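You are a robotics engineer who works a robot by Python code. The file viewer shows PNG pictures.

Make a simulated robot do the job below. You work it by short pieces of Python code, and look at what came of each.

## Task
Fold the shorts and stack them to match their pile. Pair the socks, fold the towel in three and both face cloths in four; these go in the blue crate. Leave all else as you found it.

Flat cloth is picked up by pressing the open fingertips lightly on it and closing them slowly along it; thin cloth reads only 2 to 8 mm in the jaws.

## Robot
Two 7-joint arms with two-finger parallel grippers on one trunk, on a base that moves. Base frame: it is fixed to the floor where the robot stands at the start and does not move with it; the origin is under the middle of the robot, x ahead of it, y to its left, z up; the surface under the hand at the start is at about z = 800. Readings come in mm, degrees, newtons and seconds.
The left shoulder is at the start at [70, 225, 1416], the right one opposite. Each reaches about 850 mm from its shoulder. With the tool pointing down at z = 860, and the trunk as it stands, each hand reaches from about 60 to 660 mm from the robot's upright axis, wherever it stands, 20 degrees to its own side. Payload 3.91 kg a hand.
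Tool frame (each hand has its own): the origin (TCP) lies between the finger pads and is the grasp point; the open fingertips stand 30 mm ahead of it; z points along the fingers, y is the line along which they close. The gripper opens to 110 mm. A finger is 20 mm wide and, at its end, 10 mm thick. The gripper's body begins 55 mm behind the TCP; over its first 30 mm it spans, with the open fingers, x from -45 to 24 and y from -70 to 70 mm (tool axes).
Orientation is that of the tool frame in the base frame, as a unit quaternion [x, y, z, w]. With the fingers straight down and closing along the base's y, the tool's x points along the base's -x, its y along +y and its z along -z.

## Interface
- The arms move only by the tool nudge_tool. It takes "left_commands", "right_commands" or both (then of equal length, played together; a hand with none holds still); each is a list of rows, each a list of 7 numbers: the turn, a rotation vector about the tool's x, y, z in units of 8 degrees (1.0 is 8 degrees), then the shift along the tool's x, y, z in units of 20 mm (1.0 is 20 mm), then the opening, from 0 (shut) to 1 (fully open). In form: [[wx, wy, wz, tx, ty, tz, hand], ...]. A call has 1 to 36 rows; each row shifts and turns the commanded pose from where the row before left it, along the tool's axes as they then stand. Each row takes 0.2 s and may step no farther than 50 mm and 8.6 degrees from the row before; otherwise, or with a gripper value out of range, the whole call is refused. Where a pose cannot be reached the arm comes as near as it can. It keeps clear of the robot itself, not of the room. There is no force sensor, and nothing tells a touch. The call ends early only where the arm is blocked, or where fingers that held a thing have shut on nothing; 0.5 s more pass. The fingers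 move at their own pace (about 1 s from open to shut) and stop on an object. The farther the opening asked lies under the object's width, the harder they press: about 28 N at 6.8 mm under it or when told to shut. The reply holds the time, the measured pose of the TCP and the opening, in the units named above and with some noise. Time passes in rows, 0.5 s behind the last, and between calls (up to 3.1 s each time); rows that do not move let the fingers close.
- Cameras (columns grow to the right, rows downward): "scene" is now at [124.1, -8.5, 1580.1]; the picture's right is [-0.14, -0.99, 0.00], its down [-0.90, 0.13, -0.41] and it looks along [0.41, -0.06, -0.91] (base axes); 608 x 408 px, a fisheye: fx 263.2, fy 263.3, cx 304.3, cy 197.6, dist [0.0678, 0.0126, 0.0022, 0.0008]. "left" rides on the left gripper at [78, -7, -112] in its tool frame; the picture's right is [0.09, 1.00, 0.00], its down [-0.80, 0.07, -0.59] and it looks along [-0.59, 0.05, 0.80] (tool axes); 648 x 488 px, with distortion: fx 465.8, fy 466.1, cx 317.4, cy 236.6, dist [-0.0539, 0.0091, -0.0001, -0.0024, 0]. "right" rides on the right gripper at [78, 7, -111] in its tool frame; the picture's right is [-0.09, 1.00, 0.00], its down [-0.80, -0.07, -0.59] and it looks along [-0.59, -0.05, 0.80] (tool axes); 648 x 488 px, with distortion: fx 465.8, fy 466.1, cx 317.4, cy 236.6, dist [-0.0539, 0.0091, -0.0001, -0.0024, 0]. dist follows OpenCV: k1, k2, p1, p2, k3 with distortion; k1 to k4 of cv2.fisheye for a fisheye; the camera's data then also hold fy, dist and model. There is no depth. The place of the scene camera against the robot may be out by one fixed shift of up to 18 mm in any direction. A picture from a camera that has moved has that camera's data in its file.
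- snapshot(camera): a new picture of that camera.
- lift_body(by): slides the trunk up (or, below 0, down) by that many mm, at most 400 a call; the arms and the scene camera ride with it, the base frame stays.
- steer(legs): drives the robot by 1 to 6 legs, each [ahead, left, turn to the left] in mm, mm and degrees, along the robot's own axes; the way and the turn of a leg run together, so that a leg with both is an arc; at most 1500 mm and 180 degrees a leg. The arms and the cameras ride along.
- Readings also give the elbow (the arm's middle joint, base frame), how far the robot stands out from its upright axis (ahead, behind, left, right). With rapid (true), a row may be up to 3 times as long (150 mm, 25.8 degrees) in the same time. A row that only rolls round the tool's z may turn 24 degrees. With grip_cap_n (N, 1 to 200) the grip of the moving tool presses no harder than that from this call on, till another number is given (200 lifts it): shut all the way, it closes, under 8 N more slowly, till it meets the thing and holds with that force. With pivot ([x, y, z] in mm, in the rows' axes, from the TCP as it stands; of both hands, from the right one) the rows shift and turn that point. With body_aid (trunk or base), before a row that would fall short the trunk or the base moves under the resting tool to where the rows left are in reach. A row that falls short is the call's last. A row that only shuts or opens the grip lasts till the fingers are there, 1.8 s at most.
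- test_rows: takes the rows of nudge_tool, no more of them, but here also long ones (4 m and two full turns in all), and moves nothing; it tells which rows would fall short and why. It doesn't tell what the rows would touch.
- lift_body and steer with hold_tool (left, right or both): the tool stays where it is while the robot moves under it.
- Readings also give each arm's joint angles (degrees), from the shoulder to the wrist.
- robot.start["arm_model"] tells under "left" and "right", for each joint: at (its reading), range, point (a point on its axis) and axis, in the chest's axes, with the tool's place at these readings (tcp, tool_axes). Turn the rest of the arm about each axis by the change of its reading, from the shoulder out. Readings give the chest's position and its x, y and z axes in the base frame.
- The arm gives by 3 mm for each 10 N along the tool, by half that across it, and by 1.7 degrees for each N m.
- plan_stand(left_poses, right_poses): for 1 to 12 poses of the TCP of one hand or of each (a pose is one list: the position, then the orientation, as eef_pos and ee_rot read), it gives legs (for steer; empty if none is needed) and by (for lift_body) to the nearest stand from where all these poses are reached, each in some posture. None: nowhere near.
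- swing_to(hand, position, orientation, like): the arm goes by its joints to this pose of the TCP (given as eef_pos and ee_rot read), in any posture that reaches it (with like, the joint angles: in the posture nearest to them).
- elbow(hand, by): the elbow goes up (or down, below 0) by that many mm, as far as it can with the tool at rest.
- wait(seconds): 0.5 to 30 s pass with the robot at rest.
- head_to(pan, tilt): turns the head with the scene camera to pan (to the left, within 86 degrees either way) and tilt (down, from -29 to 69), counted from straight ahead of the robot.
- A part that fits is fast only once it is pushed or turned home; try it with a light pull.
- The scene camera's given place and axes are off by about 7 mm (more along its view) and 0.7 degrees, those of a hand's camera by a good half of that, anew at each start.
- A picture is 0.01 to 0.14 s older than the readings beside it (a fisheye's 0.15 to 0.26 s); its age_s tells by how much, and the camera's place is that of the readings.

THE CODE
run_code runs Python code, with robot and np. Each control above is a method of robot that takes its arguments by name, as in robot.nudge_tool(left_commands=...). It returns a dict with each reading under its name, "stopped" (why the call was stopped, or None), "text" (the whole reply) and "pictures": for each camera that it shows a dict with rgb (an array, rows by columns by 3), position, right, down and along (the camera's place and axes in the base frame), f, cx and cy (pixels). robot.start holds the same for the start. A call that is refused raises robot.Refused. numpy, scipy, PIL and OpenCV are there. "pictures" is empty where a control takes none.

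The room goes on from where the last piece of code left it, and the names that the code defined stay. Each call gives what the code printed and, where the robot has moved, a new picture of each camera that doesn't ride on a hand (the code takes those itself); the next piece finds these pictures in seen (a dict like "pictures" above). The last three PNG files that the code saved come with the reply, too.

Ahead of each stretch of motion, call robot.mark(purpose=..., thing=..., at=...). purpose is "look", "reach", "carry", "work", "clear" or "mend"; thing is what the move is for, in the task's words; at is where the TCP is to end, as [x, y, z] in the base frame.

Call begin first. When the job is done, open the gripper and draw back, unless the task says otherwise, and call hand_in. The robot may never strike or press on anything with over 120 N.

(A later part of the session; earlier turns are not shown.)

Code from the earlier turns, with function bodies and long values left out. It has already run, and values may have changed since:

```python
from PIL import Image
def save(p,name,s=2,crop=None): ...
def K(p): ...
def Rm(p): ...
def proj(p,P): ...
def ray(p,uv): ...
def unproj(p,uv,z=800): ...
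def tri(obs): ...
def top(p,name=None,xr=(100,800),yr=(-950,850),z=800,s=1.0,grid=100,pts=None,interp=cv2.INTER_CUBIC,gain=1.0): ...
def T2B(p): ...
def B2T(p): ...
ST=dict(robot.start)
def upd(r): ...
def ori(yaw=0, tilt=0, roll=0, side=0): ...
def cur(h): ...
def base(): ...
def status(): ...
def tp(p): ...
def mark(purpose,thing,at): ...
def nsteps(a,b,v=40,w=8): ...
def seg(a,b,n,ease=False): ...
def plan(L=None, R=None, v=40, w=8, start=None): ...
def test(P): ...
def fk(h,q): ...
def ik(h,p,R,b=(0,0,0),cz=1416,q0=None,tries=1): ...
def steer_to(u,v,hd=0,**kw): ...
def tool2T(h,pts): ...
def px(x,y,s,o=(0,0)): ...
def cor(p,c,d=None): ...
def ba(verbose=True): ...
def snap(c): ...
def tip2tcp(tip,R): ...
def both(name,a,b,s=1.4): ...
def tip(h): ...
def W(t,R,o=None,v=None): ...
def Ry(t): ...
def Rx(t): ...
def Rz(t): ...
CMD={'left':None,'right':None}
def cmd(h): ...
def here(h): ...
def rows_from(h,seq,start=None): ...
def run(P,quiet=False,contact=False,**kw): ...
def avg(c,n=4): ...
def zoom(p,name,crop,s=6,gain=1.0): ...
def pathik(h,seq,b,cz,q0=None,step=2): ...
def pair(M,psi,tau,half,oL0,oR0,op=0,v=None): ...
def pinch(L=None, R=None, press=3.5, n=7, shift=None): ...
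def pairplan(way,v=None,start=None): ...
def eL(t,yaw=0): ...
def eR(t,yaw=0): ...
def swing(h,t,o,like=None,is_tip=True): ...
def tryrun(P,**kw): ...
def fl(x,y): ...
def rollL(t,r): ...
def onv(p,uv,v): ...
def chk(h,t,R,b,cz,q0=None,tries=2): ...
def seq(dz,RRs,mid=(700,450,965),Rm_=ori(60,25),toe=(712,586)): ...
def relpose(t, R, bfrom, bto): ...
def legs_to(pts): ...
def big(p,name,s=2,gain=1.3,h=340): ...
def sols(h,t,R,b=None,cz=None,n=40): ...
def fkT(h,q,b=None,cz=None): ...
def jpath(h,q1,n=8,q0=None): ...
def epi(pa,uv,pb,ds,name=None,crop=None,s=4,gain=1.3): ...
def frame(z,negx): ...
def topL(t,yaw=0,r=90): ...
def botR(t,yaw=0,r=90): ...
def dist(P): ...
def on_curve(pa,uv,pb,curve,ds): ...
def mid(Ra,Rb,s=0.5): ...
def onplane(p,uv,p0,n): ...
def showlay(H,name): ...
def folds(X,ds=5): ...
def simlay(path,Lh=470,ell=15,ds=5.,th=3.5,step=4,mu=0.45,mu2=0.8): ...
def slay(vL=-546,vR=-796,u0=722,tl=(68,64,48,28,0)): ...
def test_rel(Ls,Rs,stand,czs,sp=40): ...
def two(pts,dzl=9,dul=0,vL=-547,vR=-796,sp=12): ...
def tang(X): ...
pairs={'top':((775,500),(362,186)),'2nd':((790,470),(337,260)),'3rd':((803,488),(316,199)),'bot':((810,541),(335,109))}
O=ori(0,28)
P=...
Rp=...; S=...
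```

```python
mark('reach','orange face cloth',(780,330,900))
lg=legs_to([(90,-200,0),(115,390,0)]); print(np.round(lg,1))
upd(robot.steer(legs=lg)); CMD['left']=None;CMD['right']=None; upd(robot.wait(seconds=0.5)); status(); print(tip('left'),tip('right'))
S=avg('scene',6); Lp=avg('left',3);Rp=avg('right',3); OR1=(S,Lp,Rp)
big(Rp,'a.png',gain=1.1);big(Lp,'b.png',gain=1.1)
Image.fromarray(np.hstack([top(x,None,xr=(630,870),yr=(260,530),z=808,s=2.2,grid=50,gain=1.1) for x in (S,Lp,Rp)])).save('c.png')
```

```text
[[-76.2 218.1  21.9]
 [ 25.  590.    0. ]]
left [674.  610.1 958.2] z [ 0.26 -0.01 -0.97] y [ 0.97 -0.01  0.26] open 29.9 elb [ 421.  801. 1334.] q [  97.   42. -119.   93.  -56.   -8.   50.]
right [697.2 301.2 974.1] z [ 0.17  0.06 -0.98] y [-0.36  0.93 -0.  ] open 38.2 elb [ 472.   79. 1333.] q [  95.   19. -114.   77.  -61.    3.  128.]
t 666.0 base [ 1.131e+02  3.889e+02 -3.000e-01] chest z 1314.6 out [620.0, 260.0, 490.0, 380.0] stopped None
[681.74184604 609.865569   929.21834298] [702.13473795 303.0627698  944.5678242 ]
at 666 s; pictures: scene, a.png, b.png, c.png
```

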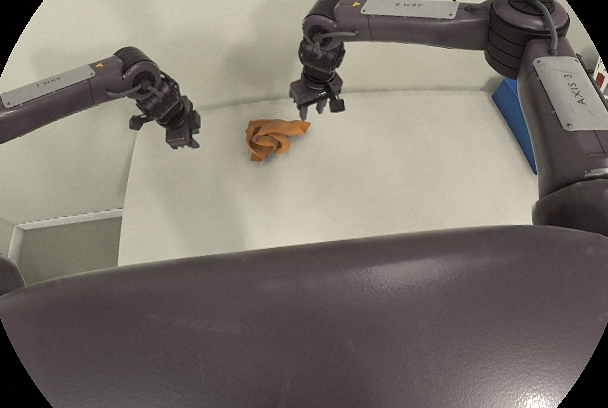

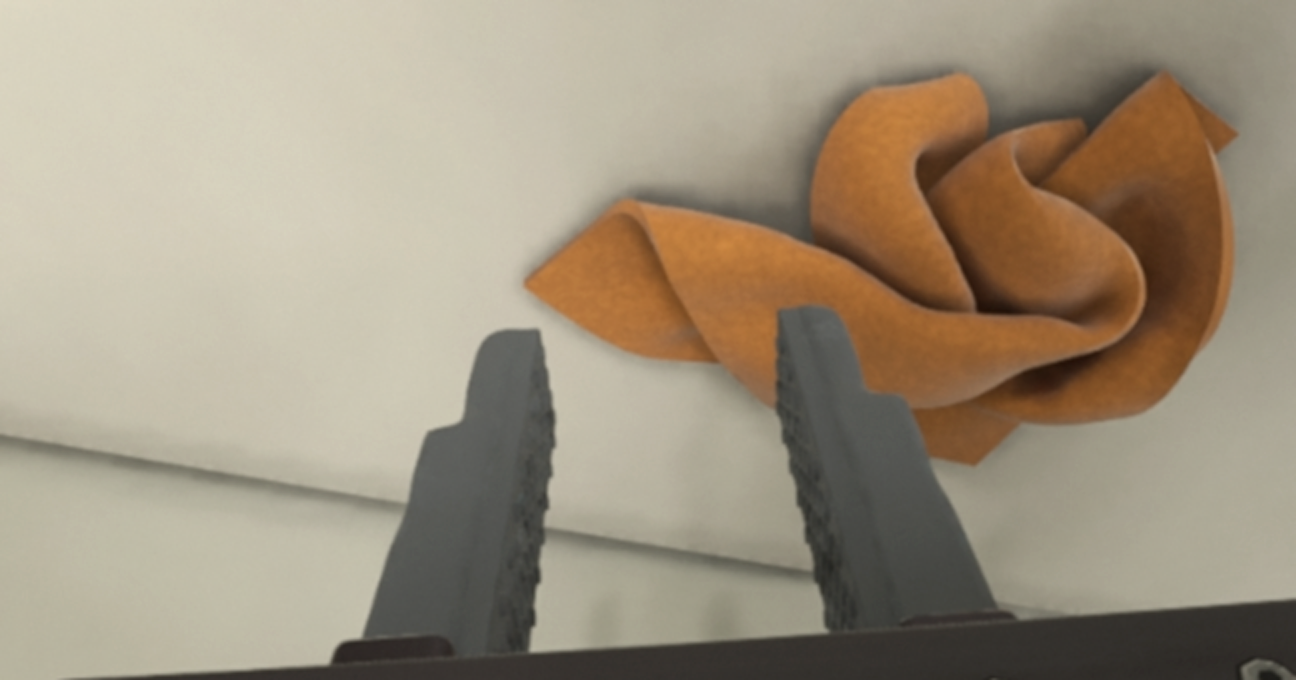

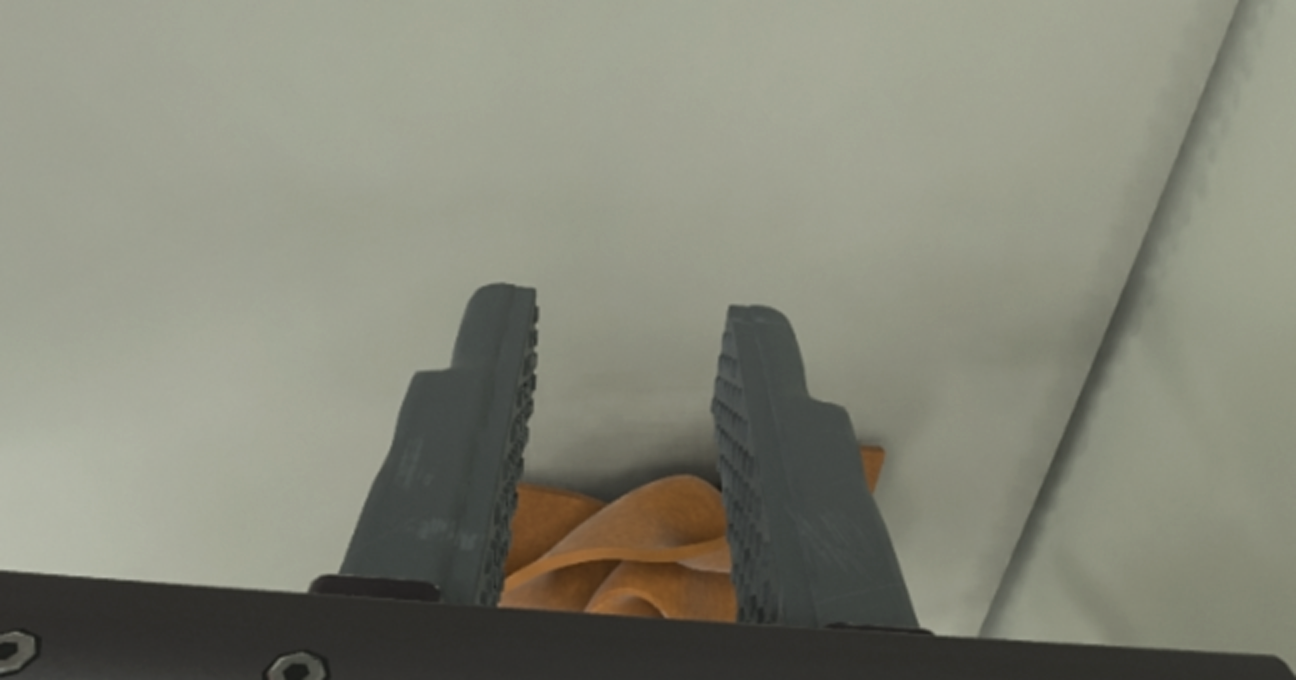

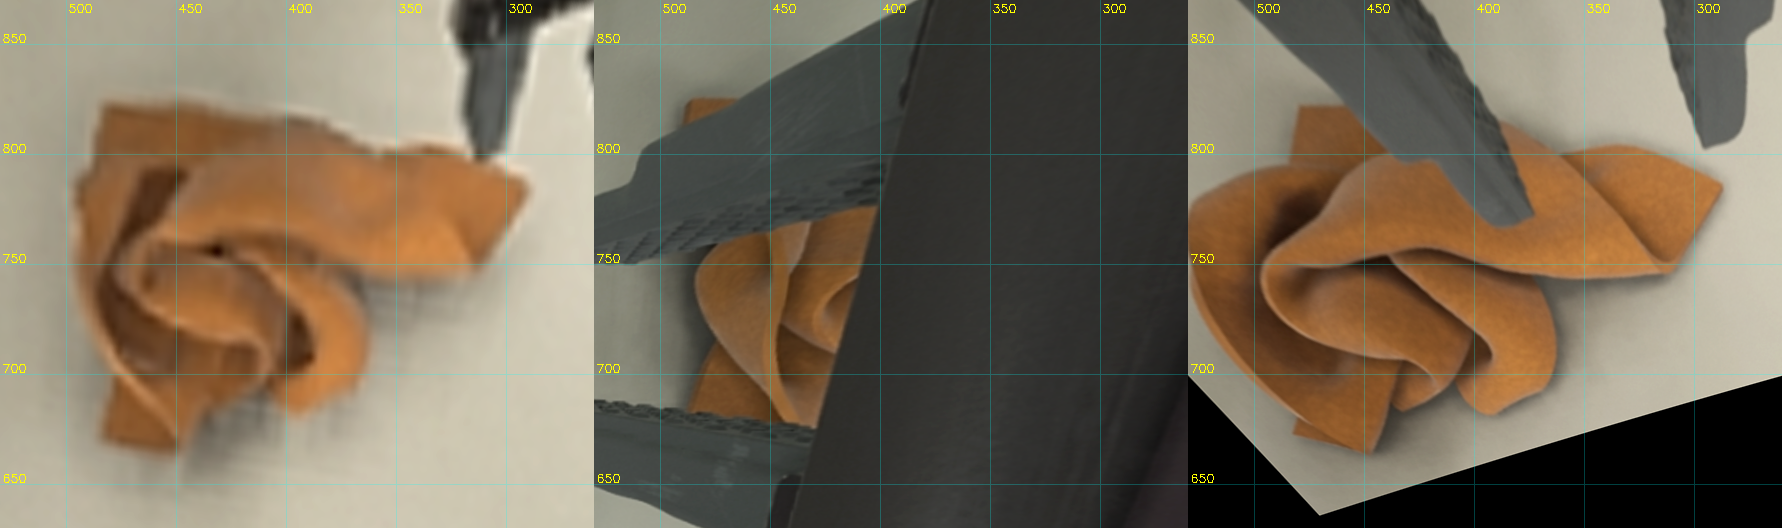

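```python
OR_=ori(-10,14); OL_=ori(0,14); dz=65
P=plan(R=[W((780,311,850+dz),OR_,32,26)],L=[W((780,560,865+dz),ori(-20,14),36,26)])
Pt=plan(R=[W((780,311,850+dz),OR_,32,26),W((790,310,802+dz),OR_,32,26),W((780,260,812+dz),OR_,32,26),None],L=[W((780,560,865+dz),ori(-20,14),36,26),None,W((805,470,850+dz),OL_,36,26),W((812,460,802+dz),OL_,36,26)])
r=test(Pt)
if 'every row' in r['text']:
    mark('reach','orange face cloth',(783,311,832))
    run(P,quiet=True); upd(robot.lift_body(by=-dz)); CMD['left']=None;CMD['right']=None; status()
    Lp=avg('left',2);Rp=avg('right',2); big(Rp,'a.png',gain=1.1);big(Lp,'b.png',gain=1.1)
    top(Rp,'c.png',xr=(720,840),yr=(260,400),z=804,s=6,grid=25,gain=1.1)
```

```text
TEST {'left': 17, 'right': 17} every row is in reach
left [773.  561.5 895.2] z [ 0.23 -0.08 -0.97] y [0.34 0.94 0.  ] open 35.8 elb [ 466.  722. 1224.] q [  85.   25. -102.   59.  -62.   -0.  105.]
right [773.  310.7 880.3] z [ 0.24 -0.05 -0.97] y [ 0.17  0.98 -0.  ] open 32.2 elb [ 484.  161. 1227.] q [  87.    4. -113.   47.  -63.    1.  146.]
t 670.8 base [ 1.131e+02  3.890e+02 -3.000e-01] chest z 1250.3 out [690.0, 260.0, 410.0, 300.0] stopped None
at 671 s; pictures: scene, a.png, b.png, c.png
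```

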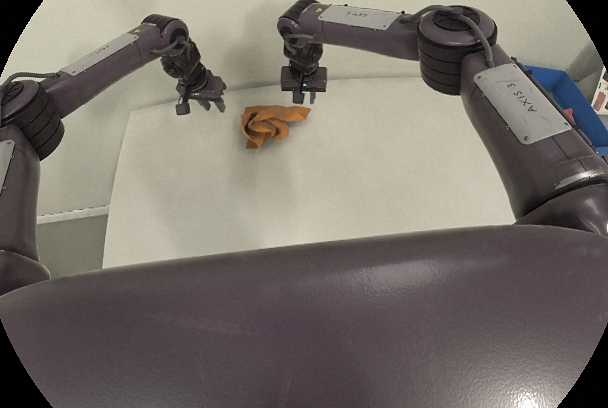

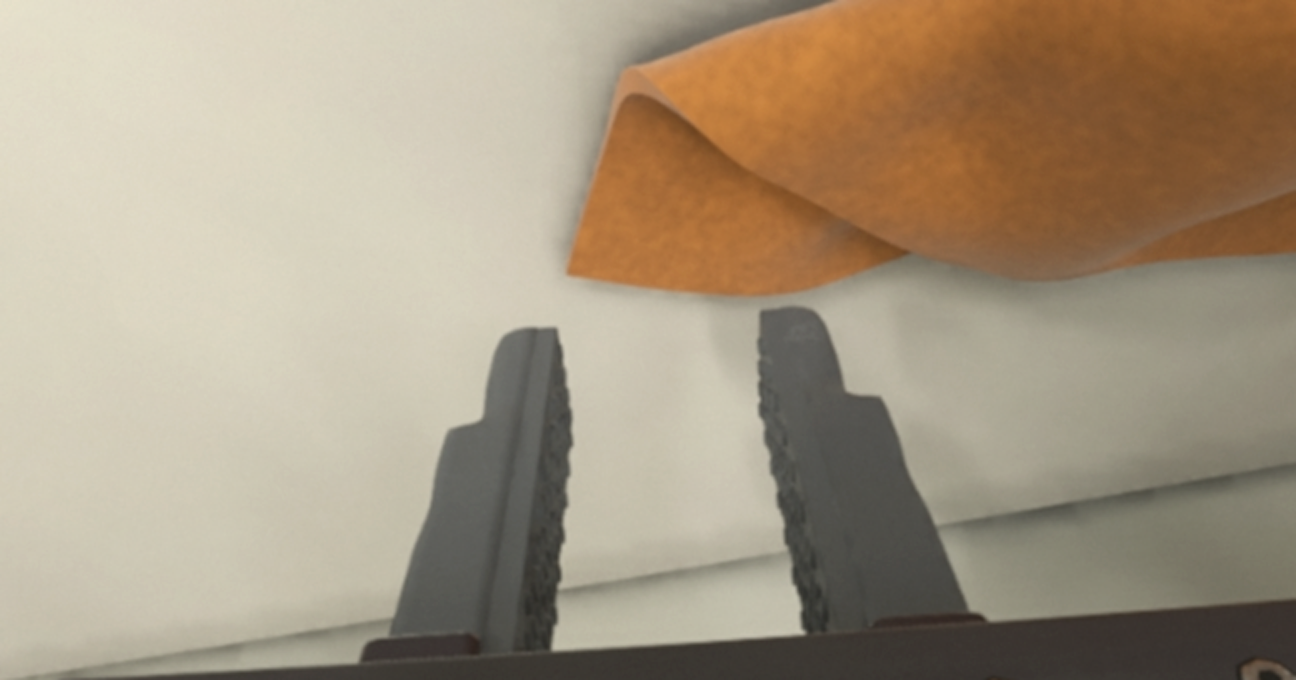

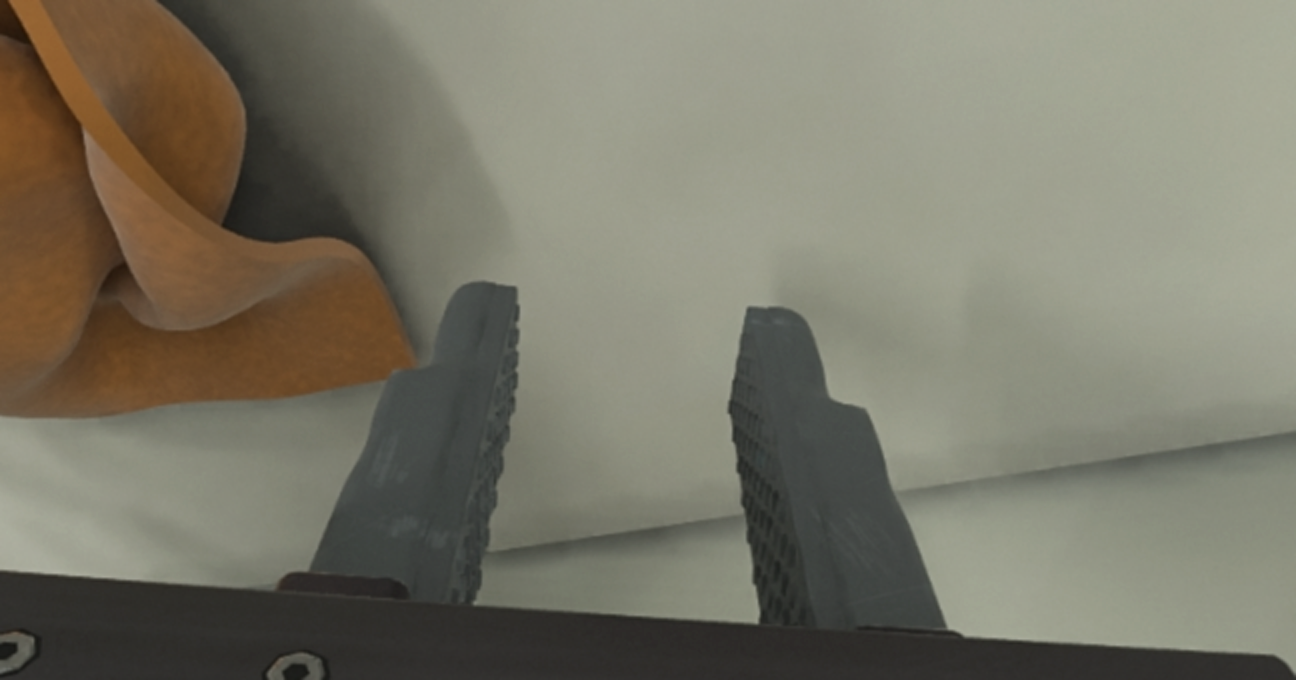

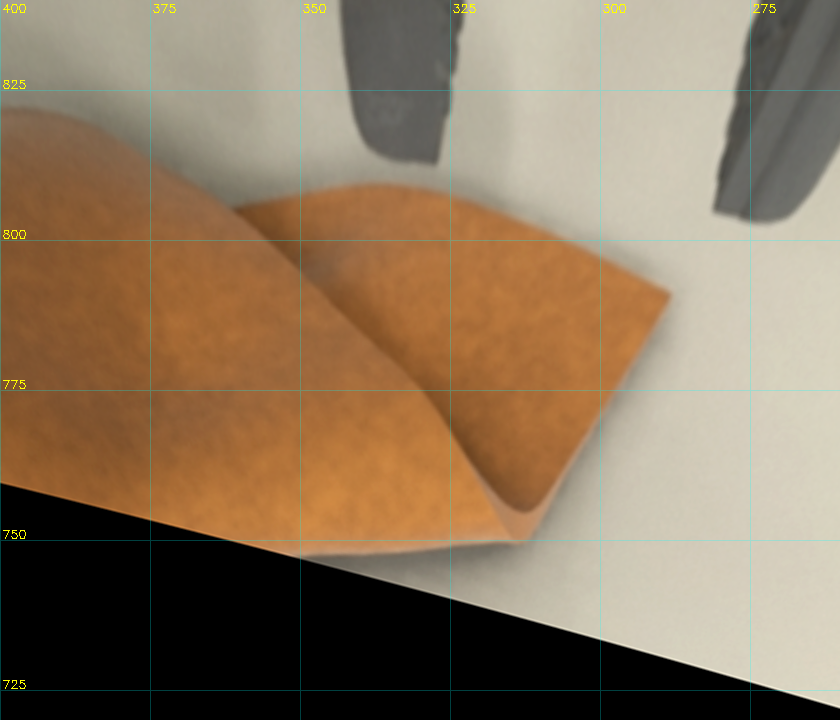

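```python
OR_=ori(-15,14)
pinch(R=((792,315,805.4),OR_,32),press=3.2,n=7,shift={'right':(0,-8,0)})
Rp=snap('right'); big(Rp,'a.png',gain=1.1)
if ST['right_opening']>3.5:
    P=plan(R=[W((792,300,818),OR_,0,10),W((795,255,826),ori(-8,14),0,14)],L=[W((785,540,862),ori(-12,14),36),W((800,470,858),OL_,36)])
    mark('reach','orange face cloth',(805,455,832))
    if tryrun(P,contact=True):
        Lp=avg('left',2); big(Lp,'b.png',gain=1.1); S=avg('scene',3)
        Image.fromarray(np.hstack([top(x,None,xr=(660,870),yr=(230,530),z=805,s=2.8,grid=25,gain=1.1) for x in (S,Lp)])).save('c.png')
```

```text
right tip [795.3 310.9 805. ] open 4.3
TEST {'left': 6, 'right': 6} every row is in reach
err {'left': array([ 1.3, -1.1, -0.5]), 'right': array([ 0.9, -0.4, -1.1])}
left [794.  468.9 886.6] z [ 0.24  0.   -0.97] y [-0.  1.  0.] open 35.8 elb [ 484.  611. 1206.] q [ 82.   4. -98.  37. -67.  -6. 124.]
right [788.7 255.6 854. ] z [ 0.24 -0.03 -0.97] y [ 0.14  0.99 -0.  ] open 4.1 elb [ 481.  139. 1209.] q [  84.    8. -112.   42.  -59.    2.  137.]
t 676.9 base [ 1.131e+02  3.890e+02 -3.000e-01] chest z 1250.3 out [710.0, 260.0, 300.0, 330.0] stopped None
at 677 s; pictures: scene, a.png, b.png, c.png
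```

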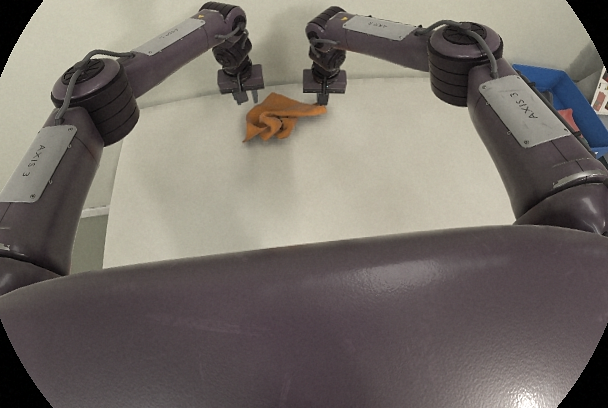

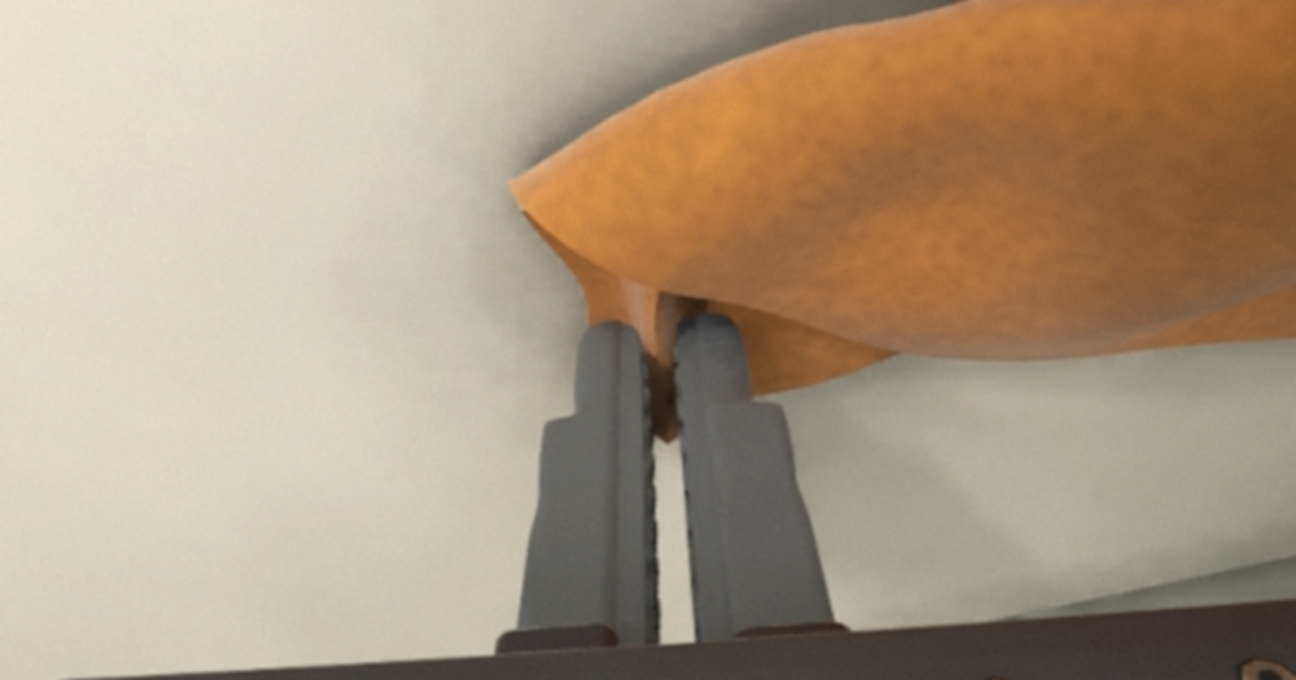

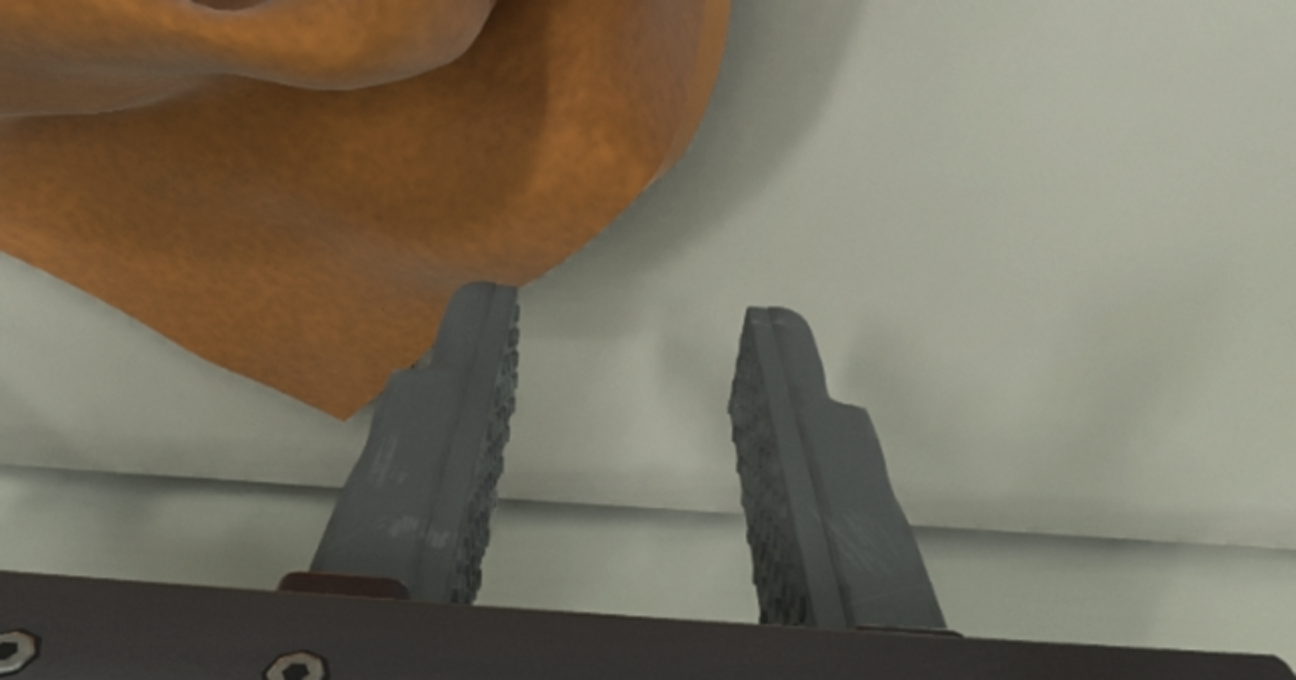

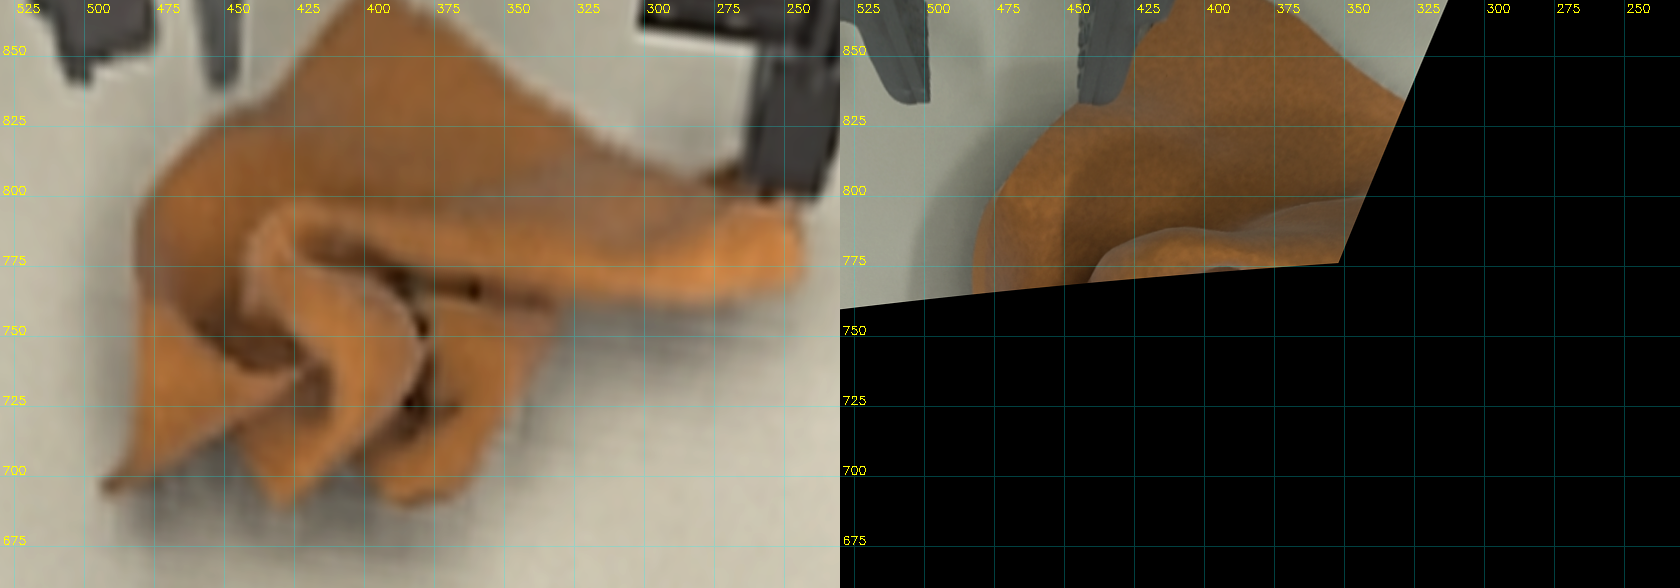

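```python
P=plan(R=[W((720,185,840),ori(-25,12),0,14)],L=[W((745,410,870),ori(-30,14),38)])
if tryrun(P,contact=True):
    Lp=avg('left',2); big(Lp,'b.png',gain=1.1); S=avg('scene',3)
    Image.fromarray(np.hstack([top(x,None,xr=(620,900),yr=(160,460),z=805,s=2.8,grid=25,gain=1.1) for x in (S,Lp)])).save('c.png')
```

```text
TEST {'left': 8, 'right': 8} every row is in reach
err {'left': array([ 0.7, -0. , -1.4]), 'right': array([ 0.7,  0.6, -1.2])}
left [739.4 413.6 897.7] z [ 0.21 -0.12 -0.97] y [ 0.5   0.87 -0.  ] open 38.9 elb [ 484.  646. 1219.] q [  85.   10. -101.   59.  -64.   -3.  110.]
right [715.1 188.2 868.1] z [ 0.19 -0.08 -0.98] y [0.42 0.91 0.  ] open 4.1 elb [ 458.   37. 1231.] q [  88.   28. -110.   72.  -65.   -7.  160.]
t 679.7 base [ 1.131e+02  3.890e+02 -3.000e-01] chest z 1247.9 out [660.0, 260.0, 330.0, 430.0] stopped None
at 680 s; pictures: scene, b.png, c.png
```

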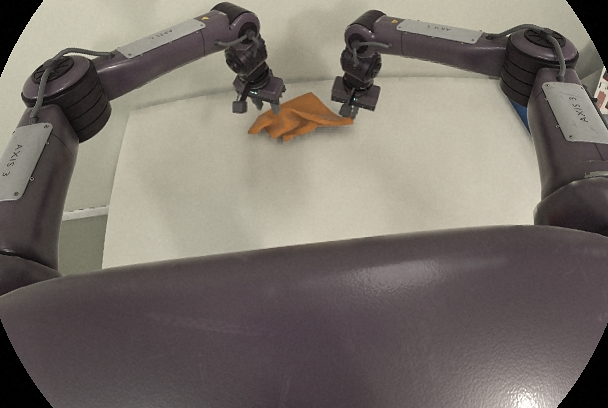

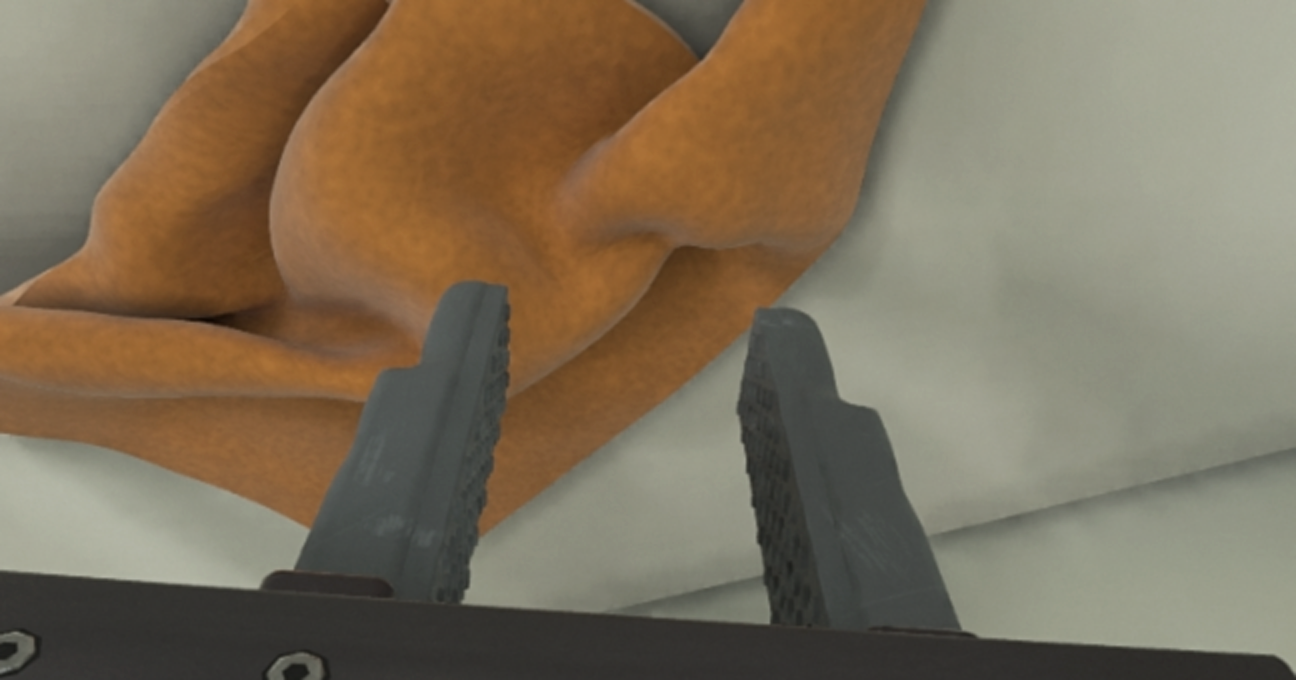

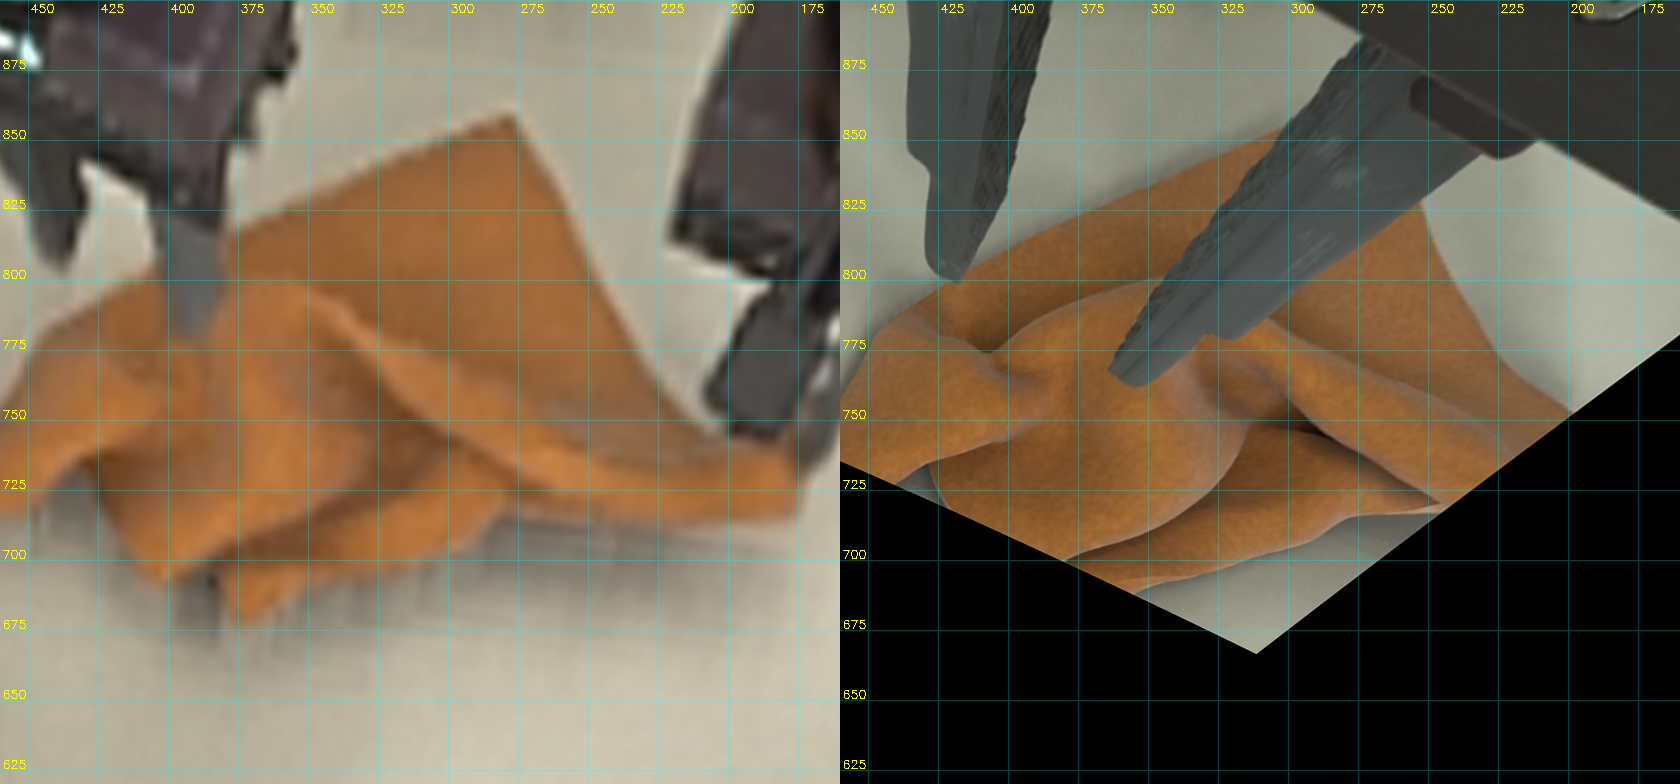

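```python
S=avg('scene',8); zoom(S,'a.png',(235,75,375,155),s=10,gain=1.2)
top(S,'b.png',xr=(620,900),yr=(130,530),z=808,s=3,grid=25,gain=1.1)
Rp=avg('right',2); big(Rp,'c.png',gain=1.1)
```

```text
at 680 s; pictures: a.png, b.png, c.png
```

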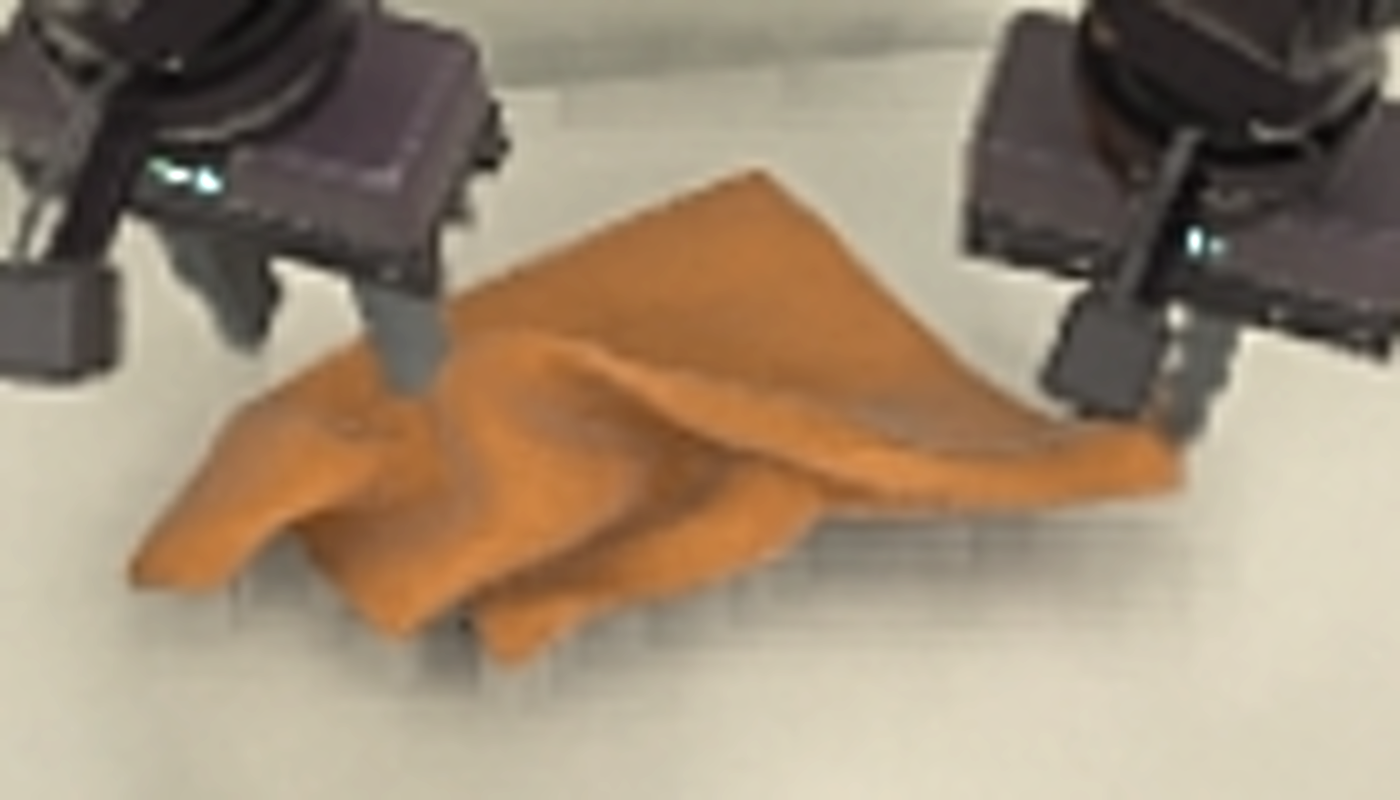

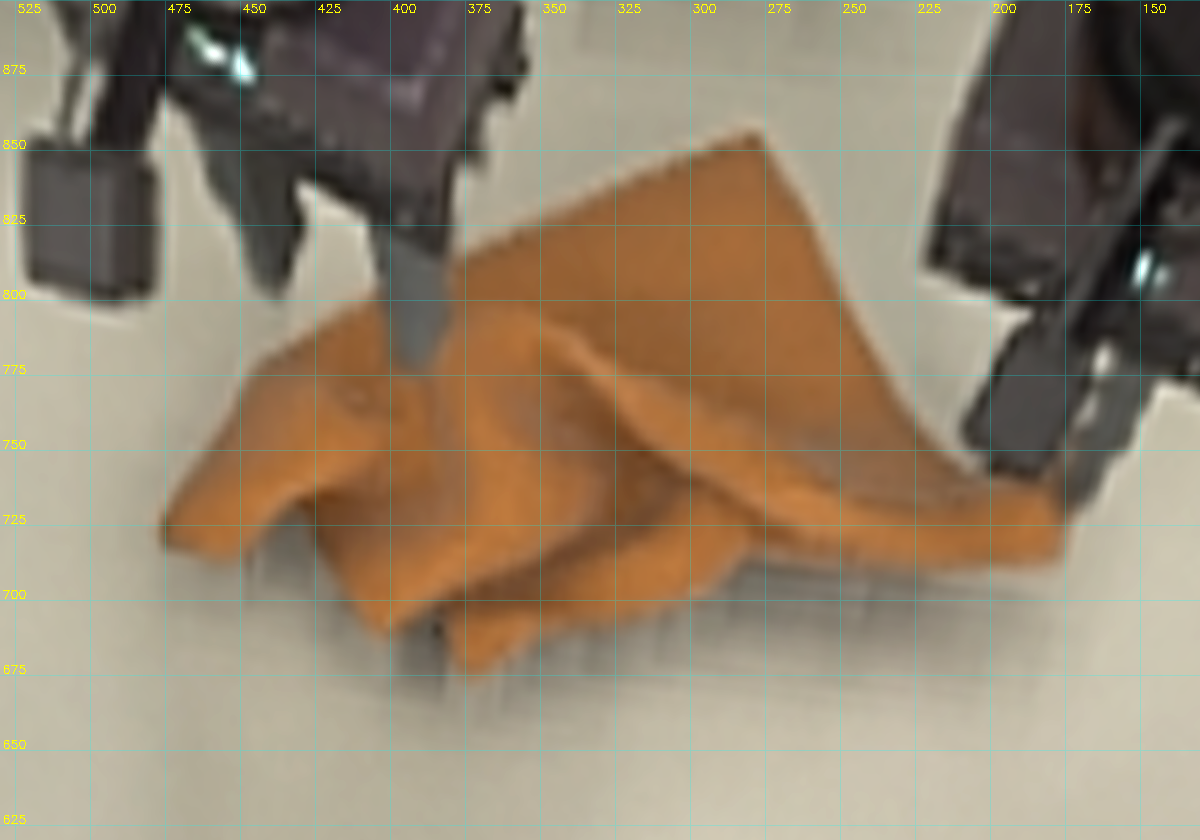

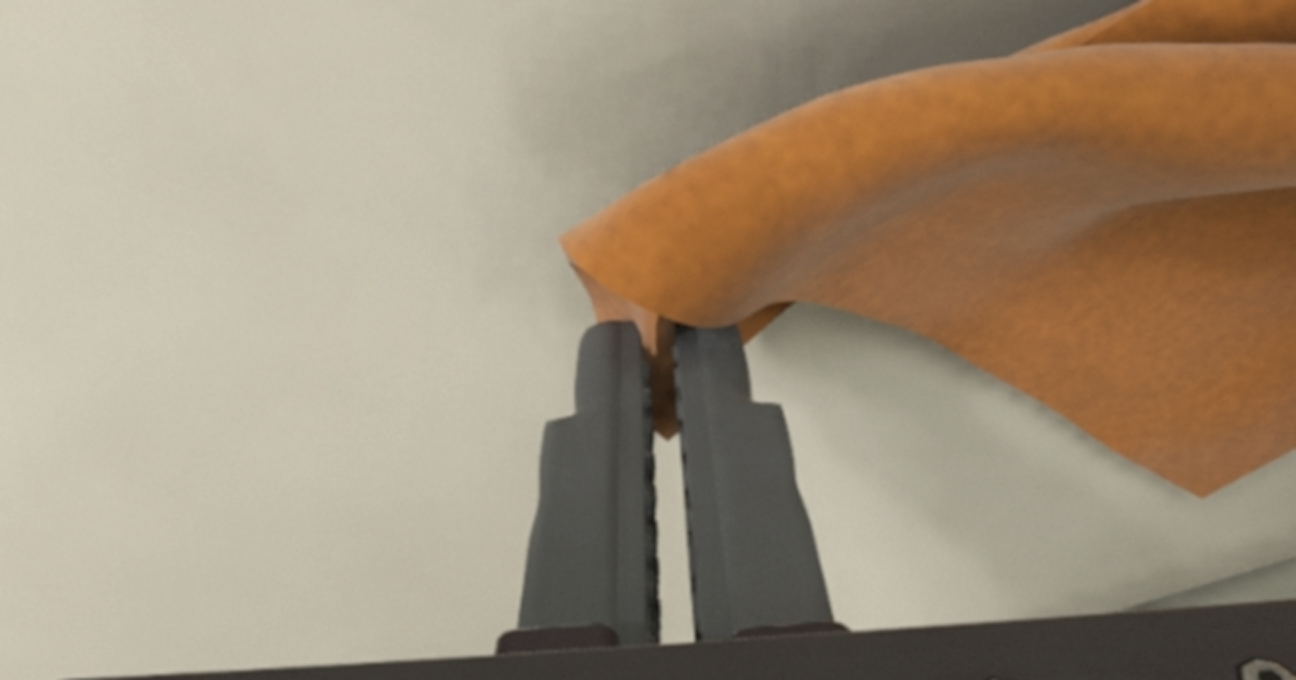

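```python
def lean(R_,toward,ang):
    # fingers lean toward table direction `toward` (deg) by ang
    return Rz(toward)*Ry(ang)*Rz(-toward)*R_
print(lean(ori(0,0),40,30).apply([0,0,1]).round(2))
RRl=lean(ori(-15,0),35,32)
for yw,tl in ((-55,25),(-45,32),(-40,40)):
    P=plan(L=[W((812,295,860),ori(yw,tl),38,26),W((833,277,805),ori(yw,tl),38,26)],R=[W((715,178,842),RRl,0),None])
    print(yw,tl,end=' '); r=test(P)
```

```text
[ 0.38  0.32 -0.87]
-55 25 TEST {'left': 8, 'right': 8} left hand would fall short: row 6, 7, 8 (row 6: joint 3 at its end (1 is at the shoulder); short by 12.0 mm and 0.0 degrees; the last pose is in reach with the trunk moved by -150.0 mm; with body_aid the robot looks for a place from which the rows are in reach)
-45 32 TEST {'left': 8, 'right': 8} left hand would fall short: row 7, 8 (row 7: the arm would meet the robot's body; short by 9.0 mm and 0.0 degrees; the last pose is in reach with the trunk moved by -50.0 mm; with body_aid the robot looks for a place from which the rows are in reach)
-40 40 TEST {'left': 8, 'right': 8} every row is in reach
at 680 s; pictures: scene
```

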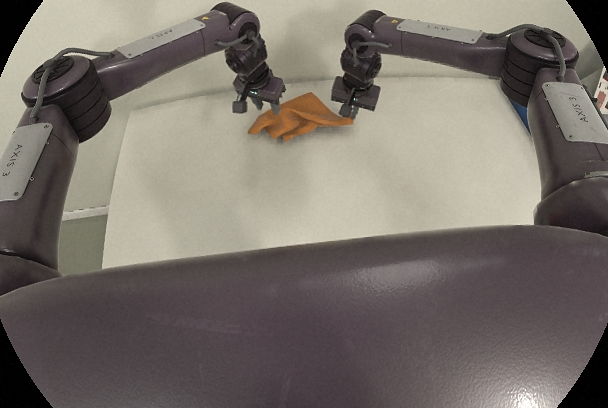

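```python
OL_=ori(-40,40)
P=plan(L=[W((812,292,850),OL_,38,26)],R=[W((715,178,842),RRl,0)])
mark('reach','orange face cloth',(818,286,832))
if run(P,quiet=True,contact=True):
    Lp=avg('left',2); c_=unproj(Lp,[[0,0]],804); top(Lp,'c.png',xr=(770,890),yr=(210,350),z=804,s=5,grid=25,gain=1.1,pts=[(833,274)]); status()
```

```text
left [799.3 304.1 871.2] z [ 0.49 -0.41 -0.77] y [0.64 0.77 0.  ] open 38.9 elb [ 478.  607. 1174.] q [  76.    3. -103.   49.  -31.   -7.   95.]
right [702.5 170.1 866.5] z [ 0.43  0.3  -0.85] y [0.17 0.9  0.41] open 4.1 elb [ 376.  -66. 1216.] q [  82.   53. -108.   91.  -33.   -6.  139.]
t 681.2 base [ 1.131e+02  3.890e+02 -3.000e-01] chest z 1250.6 out [720.0, 260.0, 300.0, 530.0] stopped None
at 681 s; pictures: scene, c.png
```

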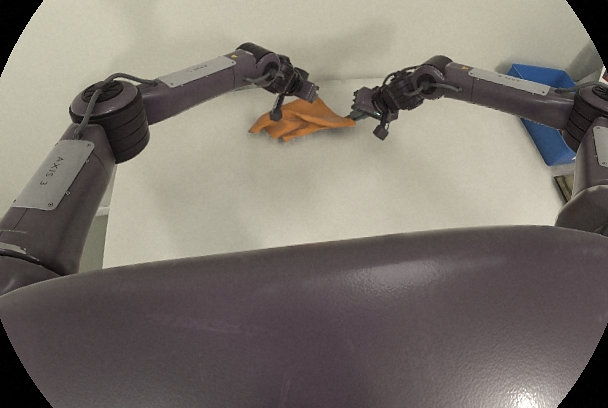

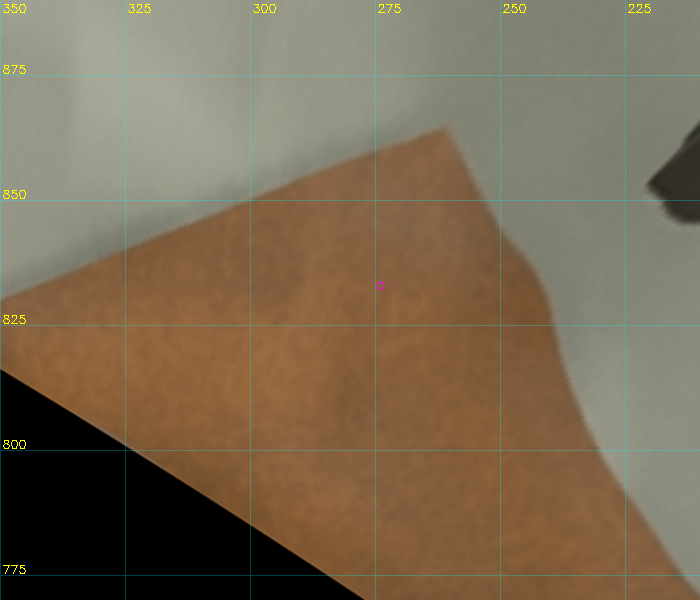

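```python
P=plan(L=[W((835,262,825),OL_,38,26),W((835,262,805),OL_,38,10)]); r=test(P)
if 'every row' in r['text']:
    pinch(L=((835,262,809.4),OL_,38),press=3.2,n=7)
    Lp=avg('left',2); big(Lp,'a.png',gain=1.2); print(np.linalg.norm(tip('left')-tip('right')))
```

```text
TEST {'left': 4} left hand would fall short: row 3 (row 3: the arm would meet the robot's body; short by 5.0 mm and 0.0 degrees; the last pose is in reach with the trunk moved by -150.0 mm; with body_aid the robot looks for a place from which the rows are in reach)
at 681 s; pictures: scene
```

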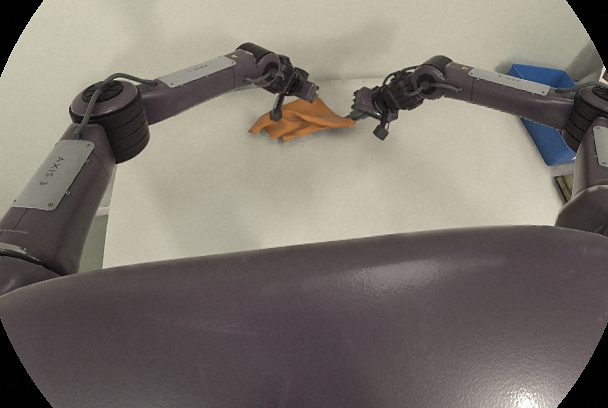

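```python
done=False
for yw,tl,pos in ((-48,42,(834,264)),(-52,42,(833,265)),(-45,44,(831,266))):
    O=ori(yw,tl); zc=803+10*np.sin(np.radians(tl))
    P=plan(L=[W((*pos,zc+16),O,38,28),W((*pos,zc-4),O,38,8)]); r=test(P)
    if 'every row' in r['text']:
        OL_=O; pinch(L=((*pos,zc),O,38),press=3.2,n=7); done=True; break
if done:
    Lp=avg('left',2); big(Lp,'a.png',gain=1.2); print(np.linalg.norm(tip('left')-tip('right'))); status()
```

```text
TEST {'left': 5} every row is in reach
left tip [840.3 261.7 809.9] open 4.0
153.58391789622522
left [826.5 276.6 832. ] z [ 0.46 -0.5  -0.74] y [0.74 0.67 0.01] open 4.0 elb [ 439.  501. 1130.] q [  68.  -19. -136.    8.  -11.   24.  111.]
right [702.1 169.4 866.9] z [ 0.43  0.3  -0.85] y [0.17 0.9  0.41] open 4.1 elb [ 377.  -65. 1215.] q [  82.   53. -108.   91.  -33.   -6.  139.]
t 686.0 base [ 1.131e+02  3.890e+02 -3.000e-01] chest z 1249.7 out [740.0, 260.0, 290.0, 530.0] stopped None
at 686 s; pictures: scene, a.png
```

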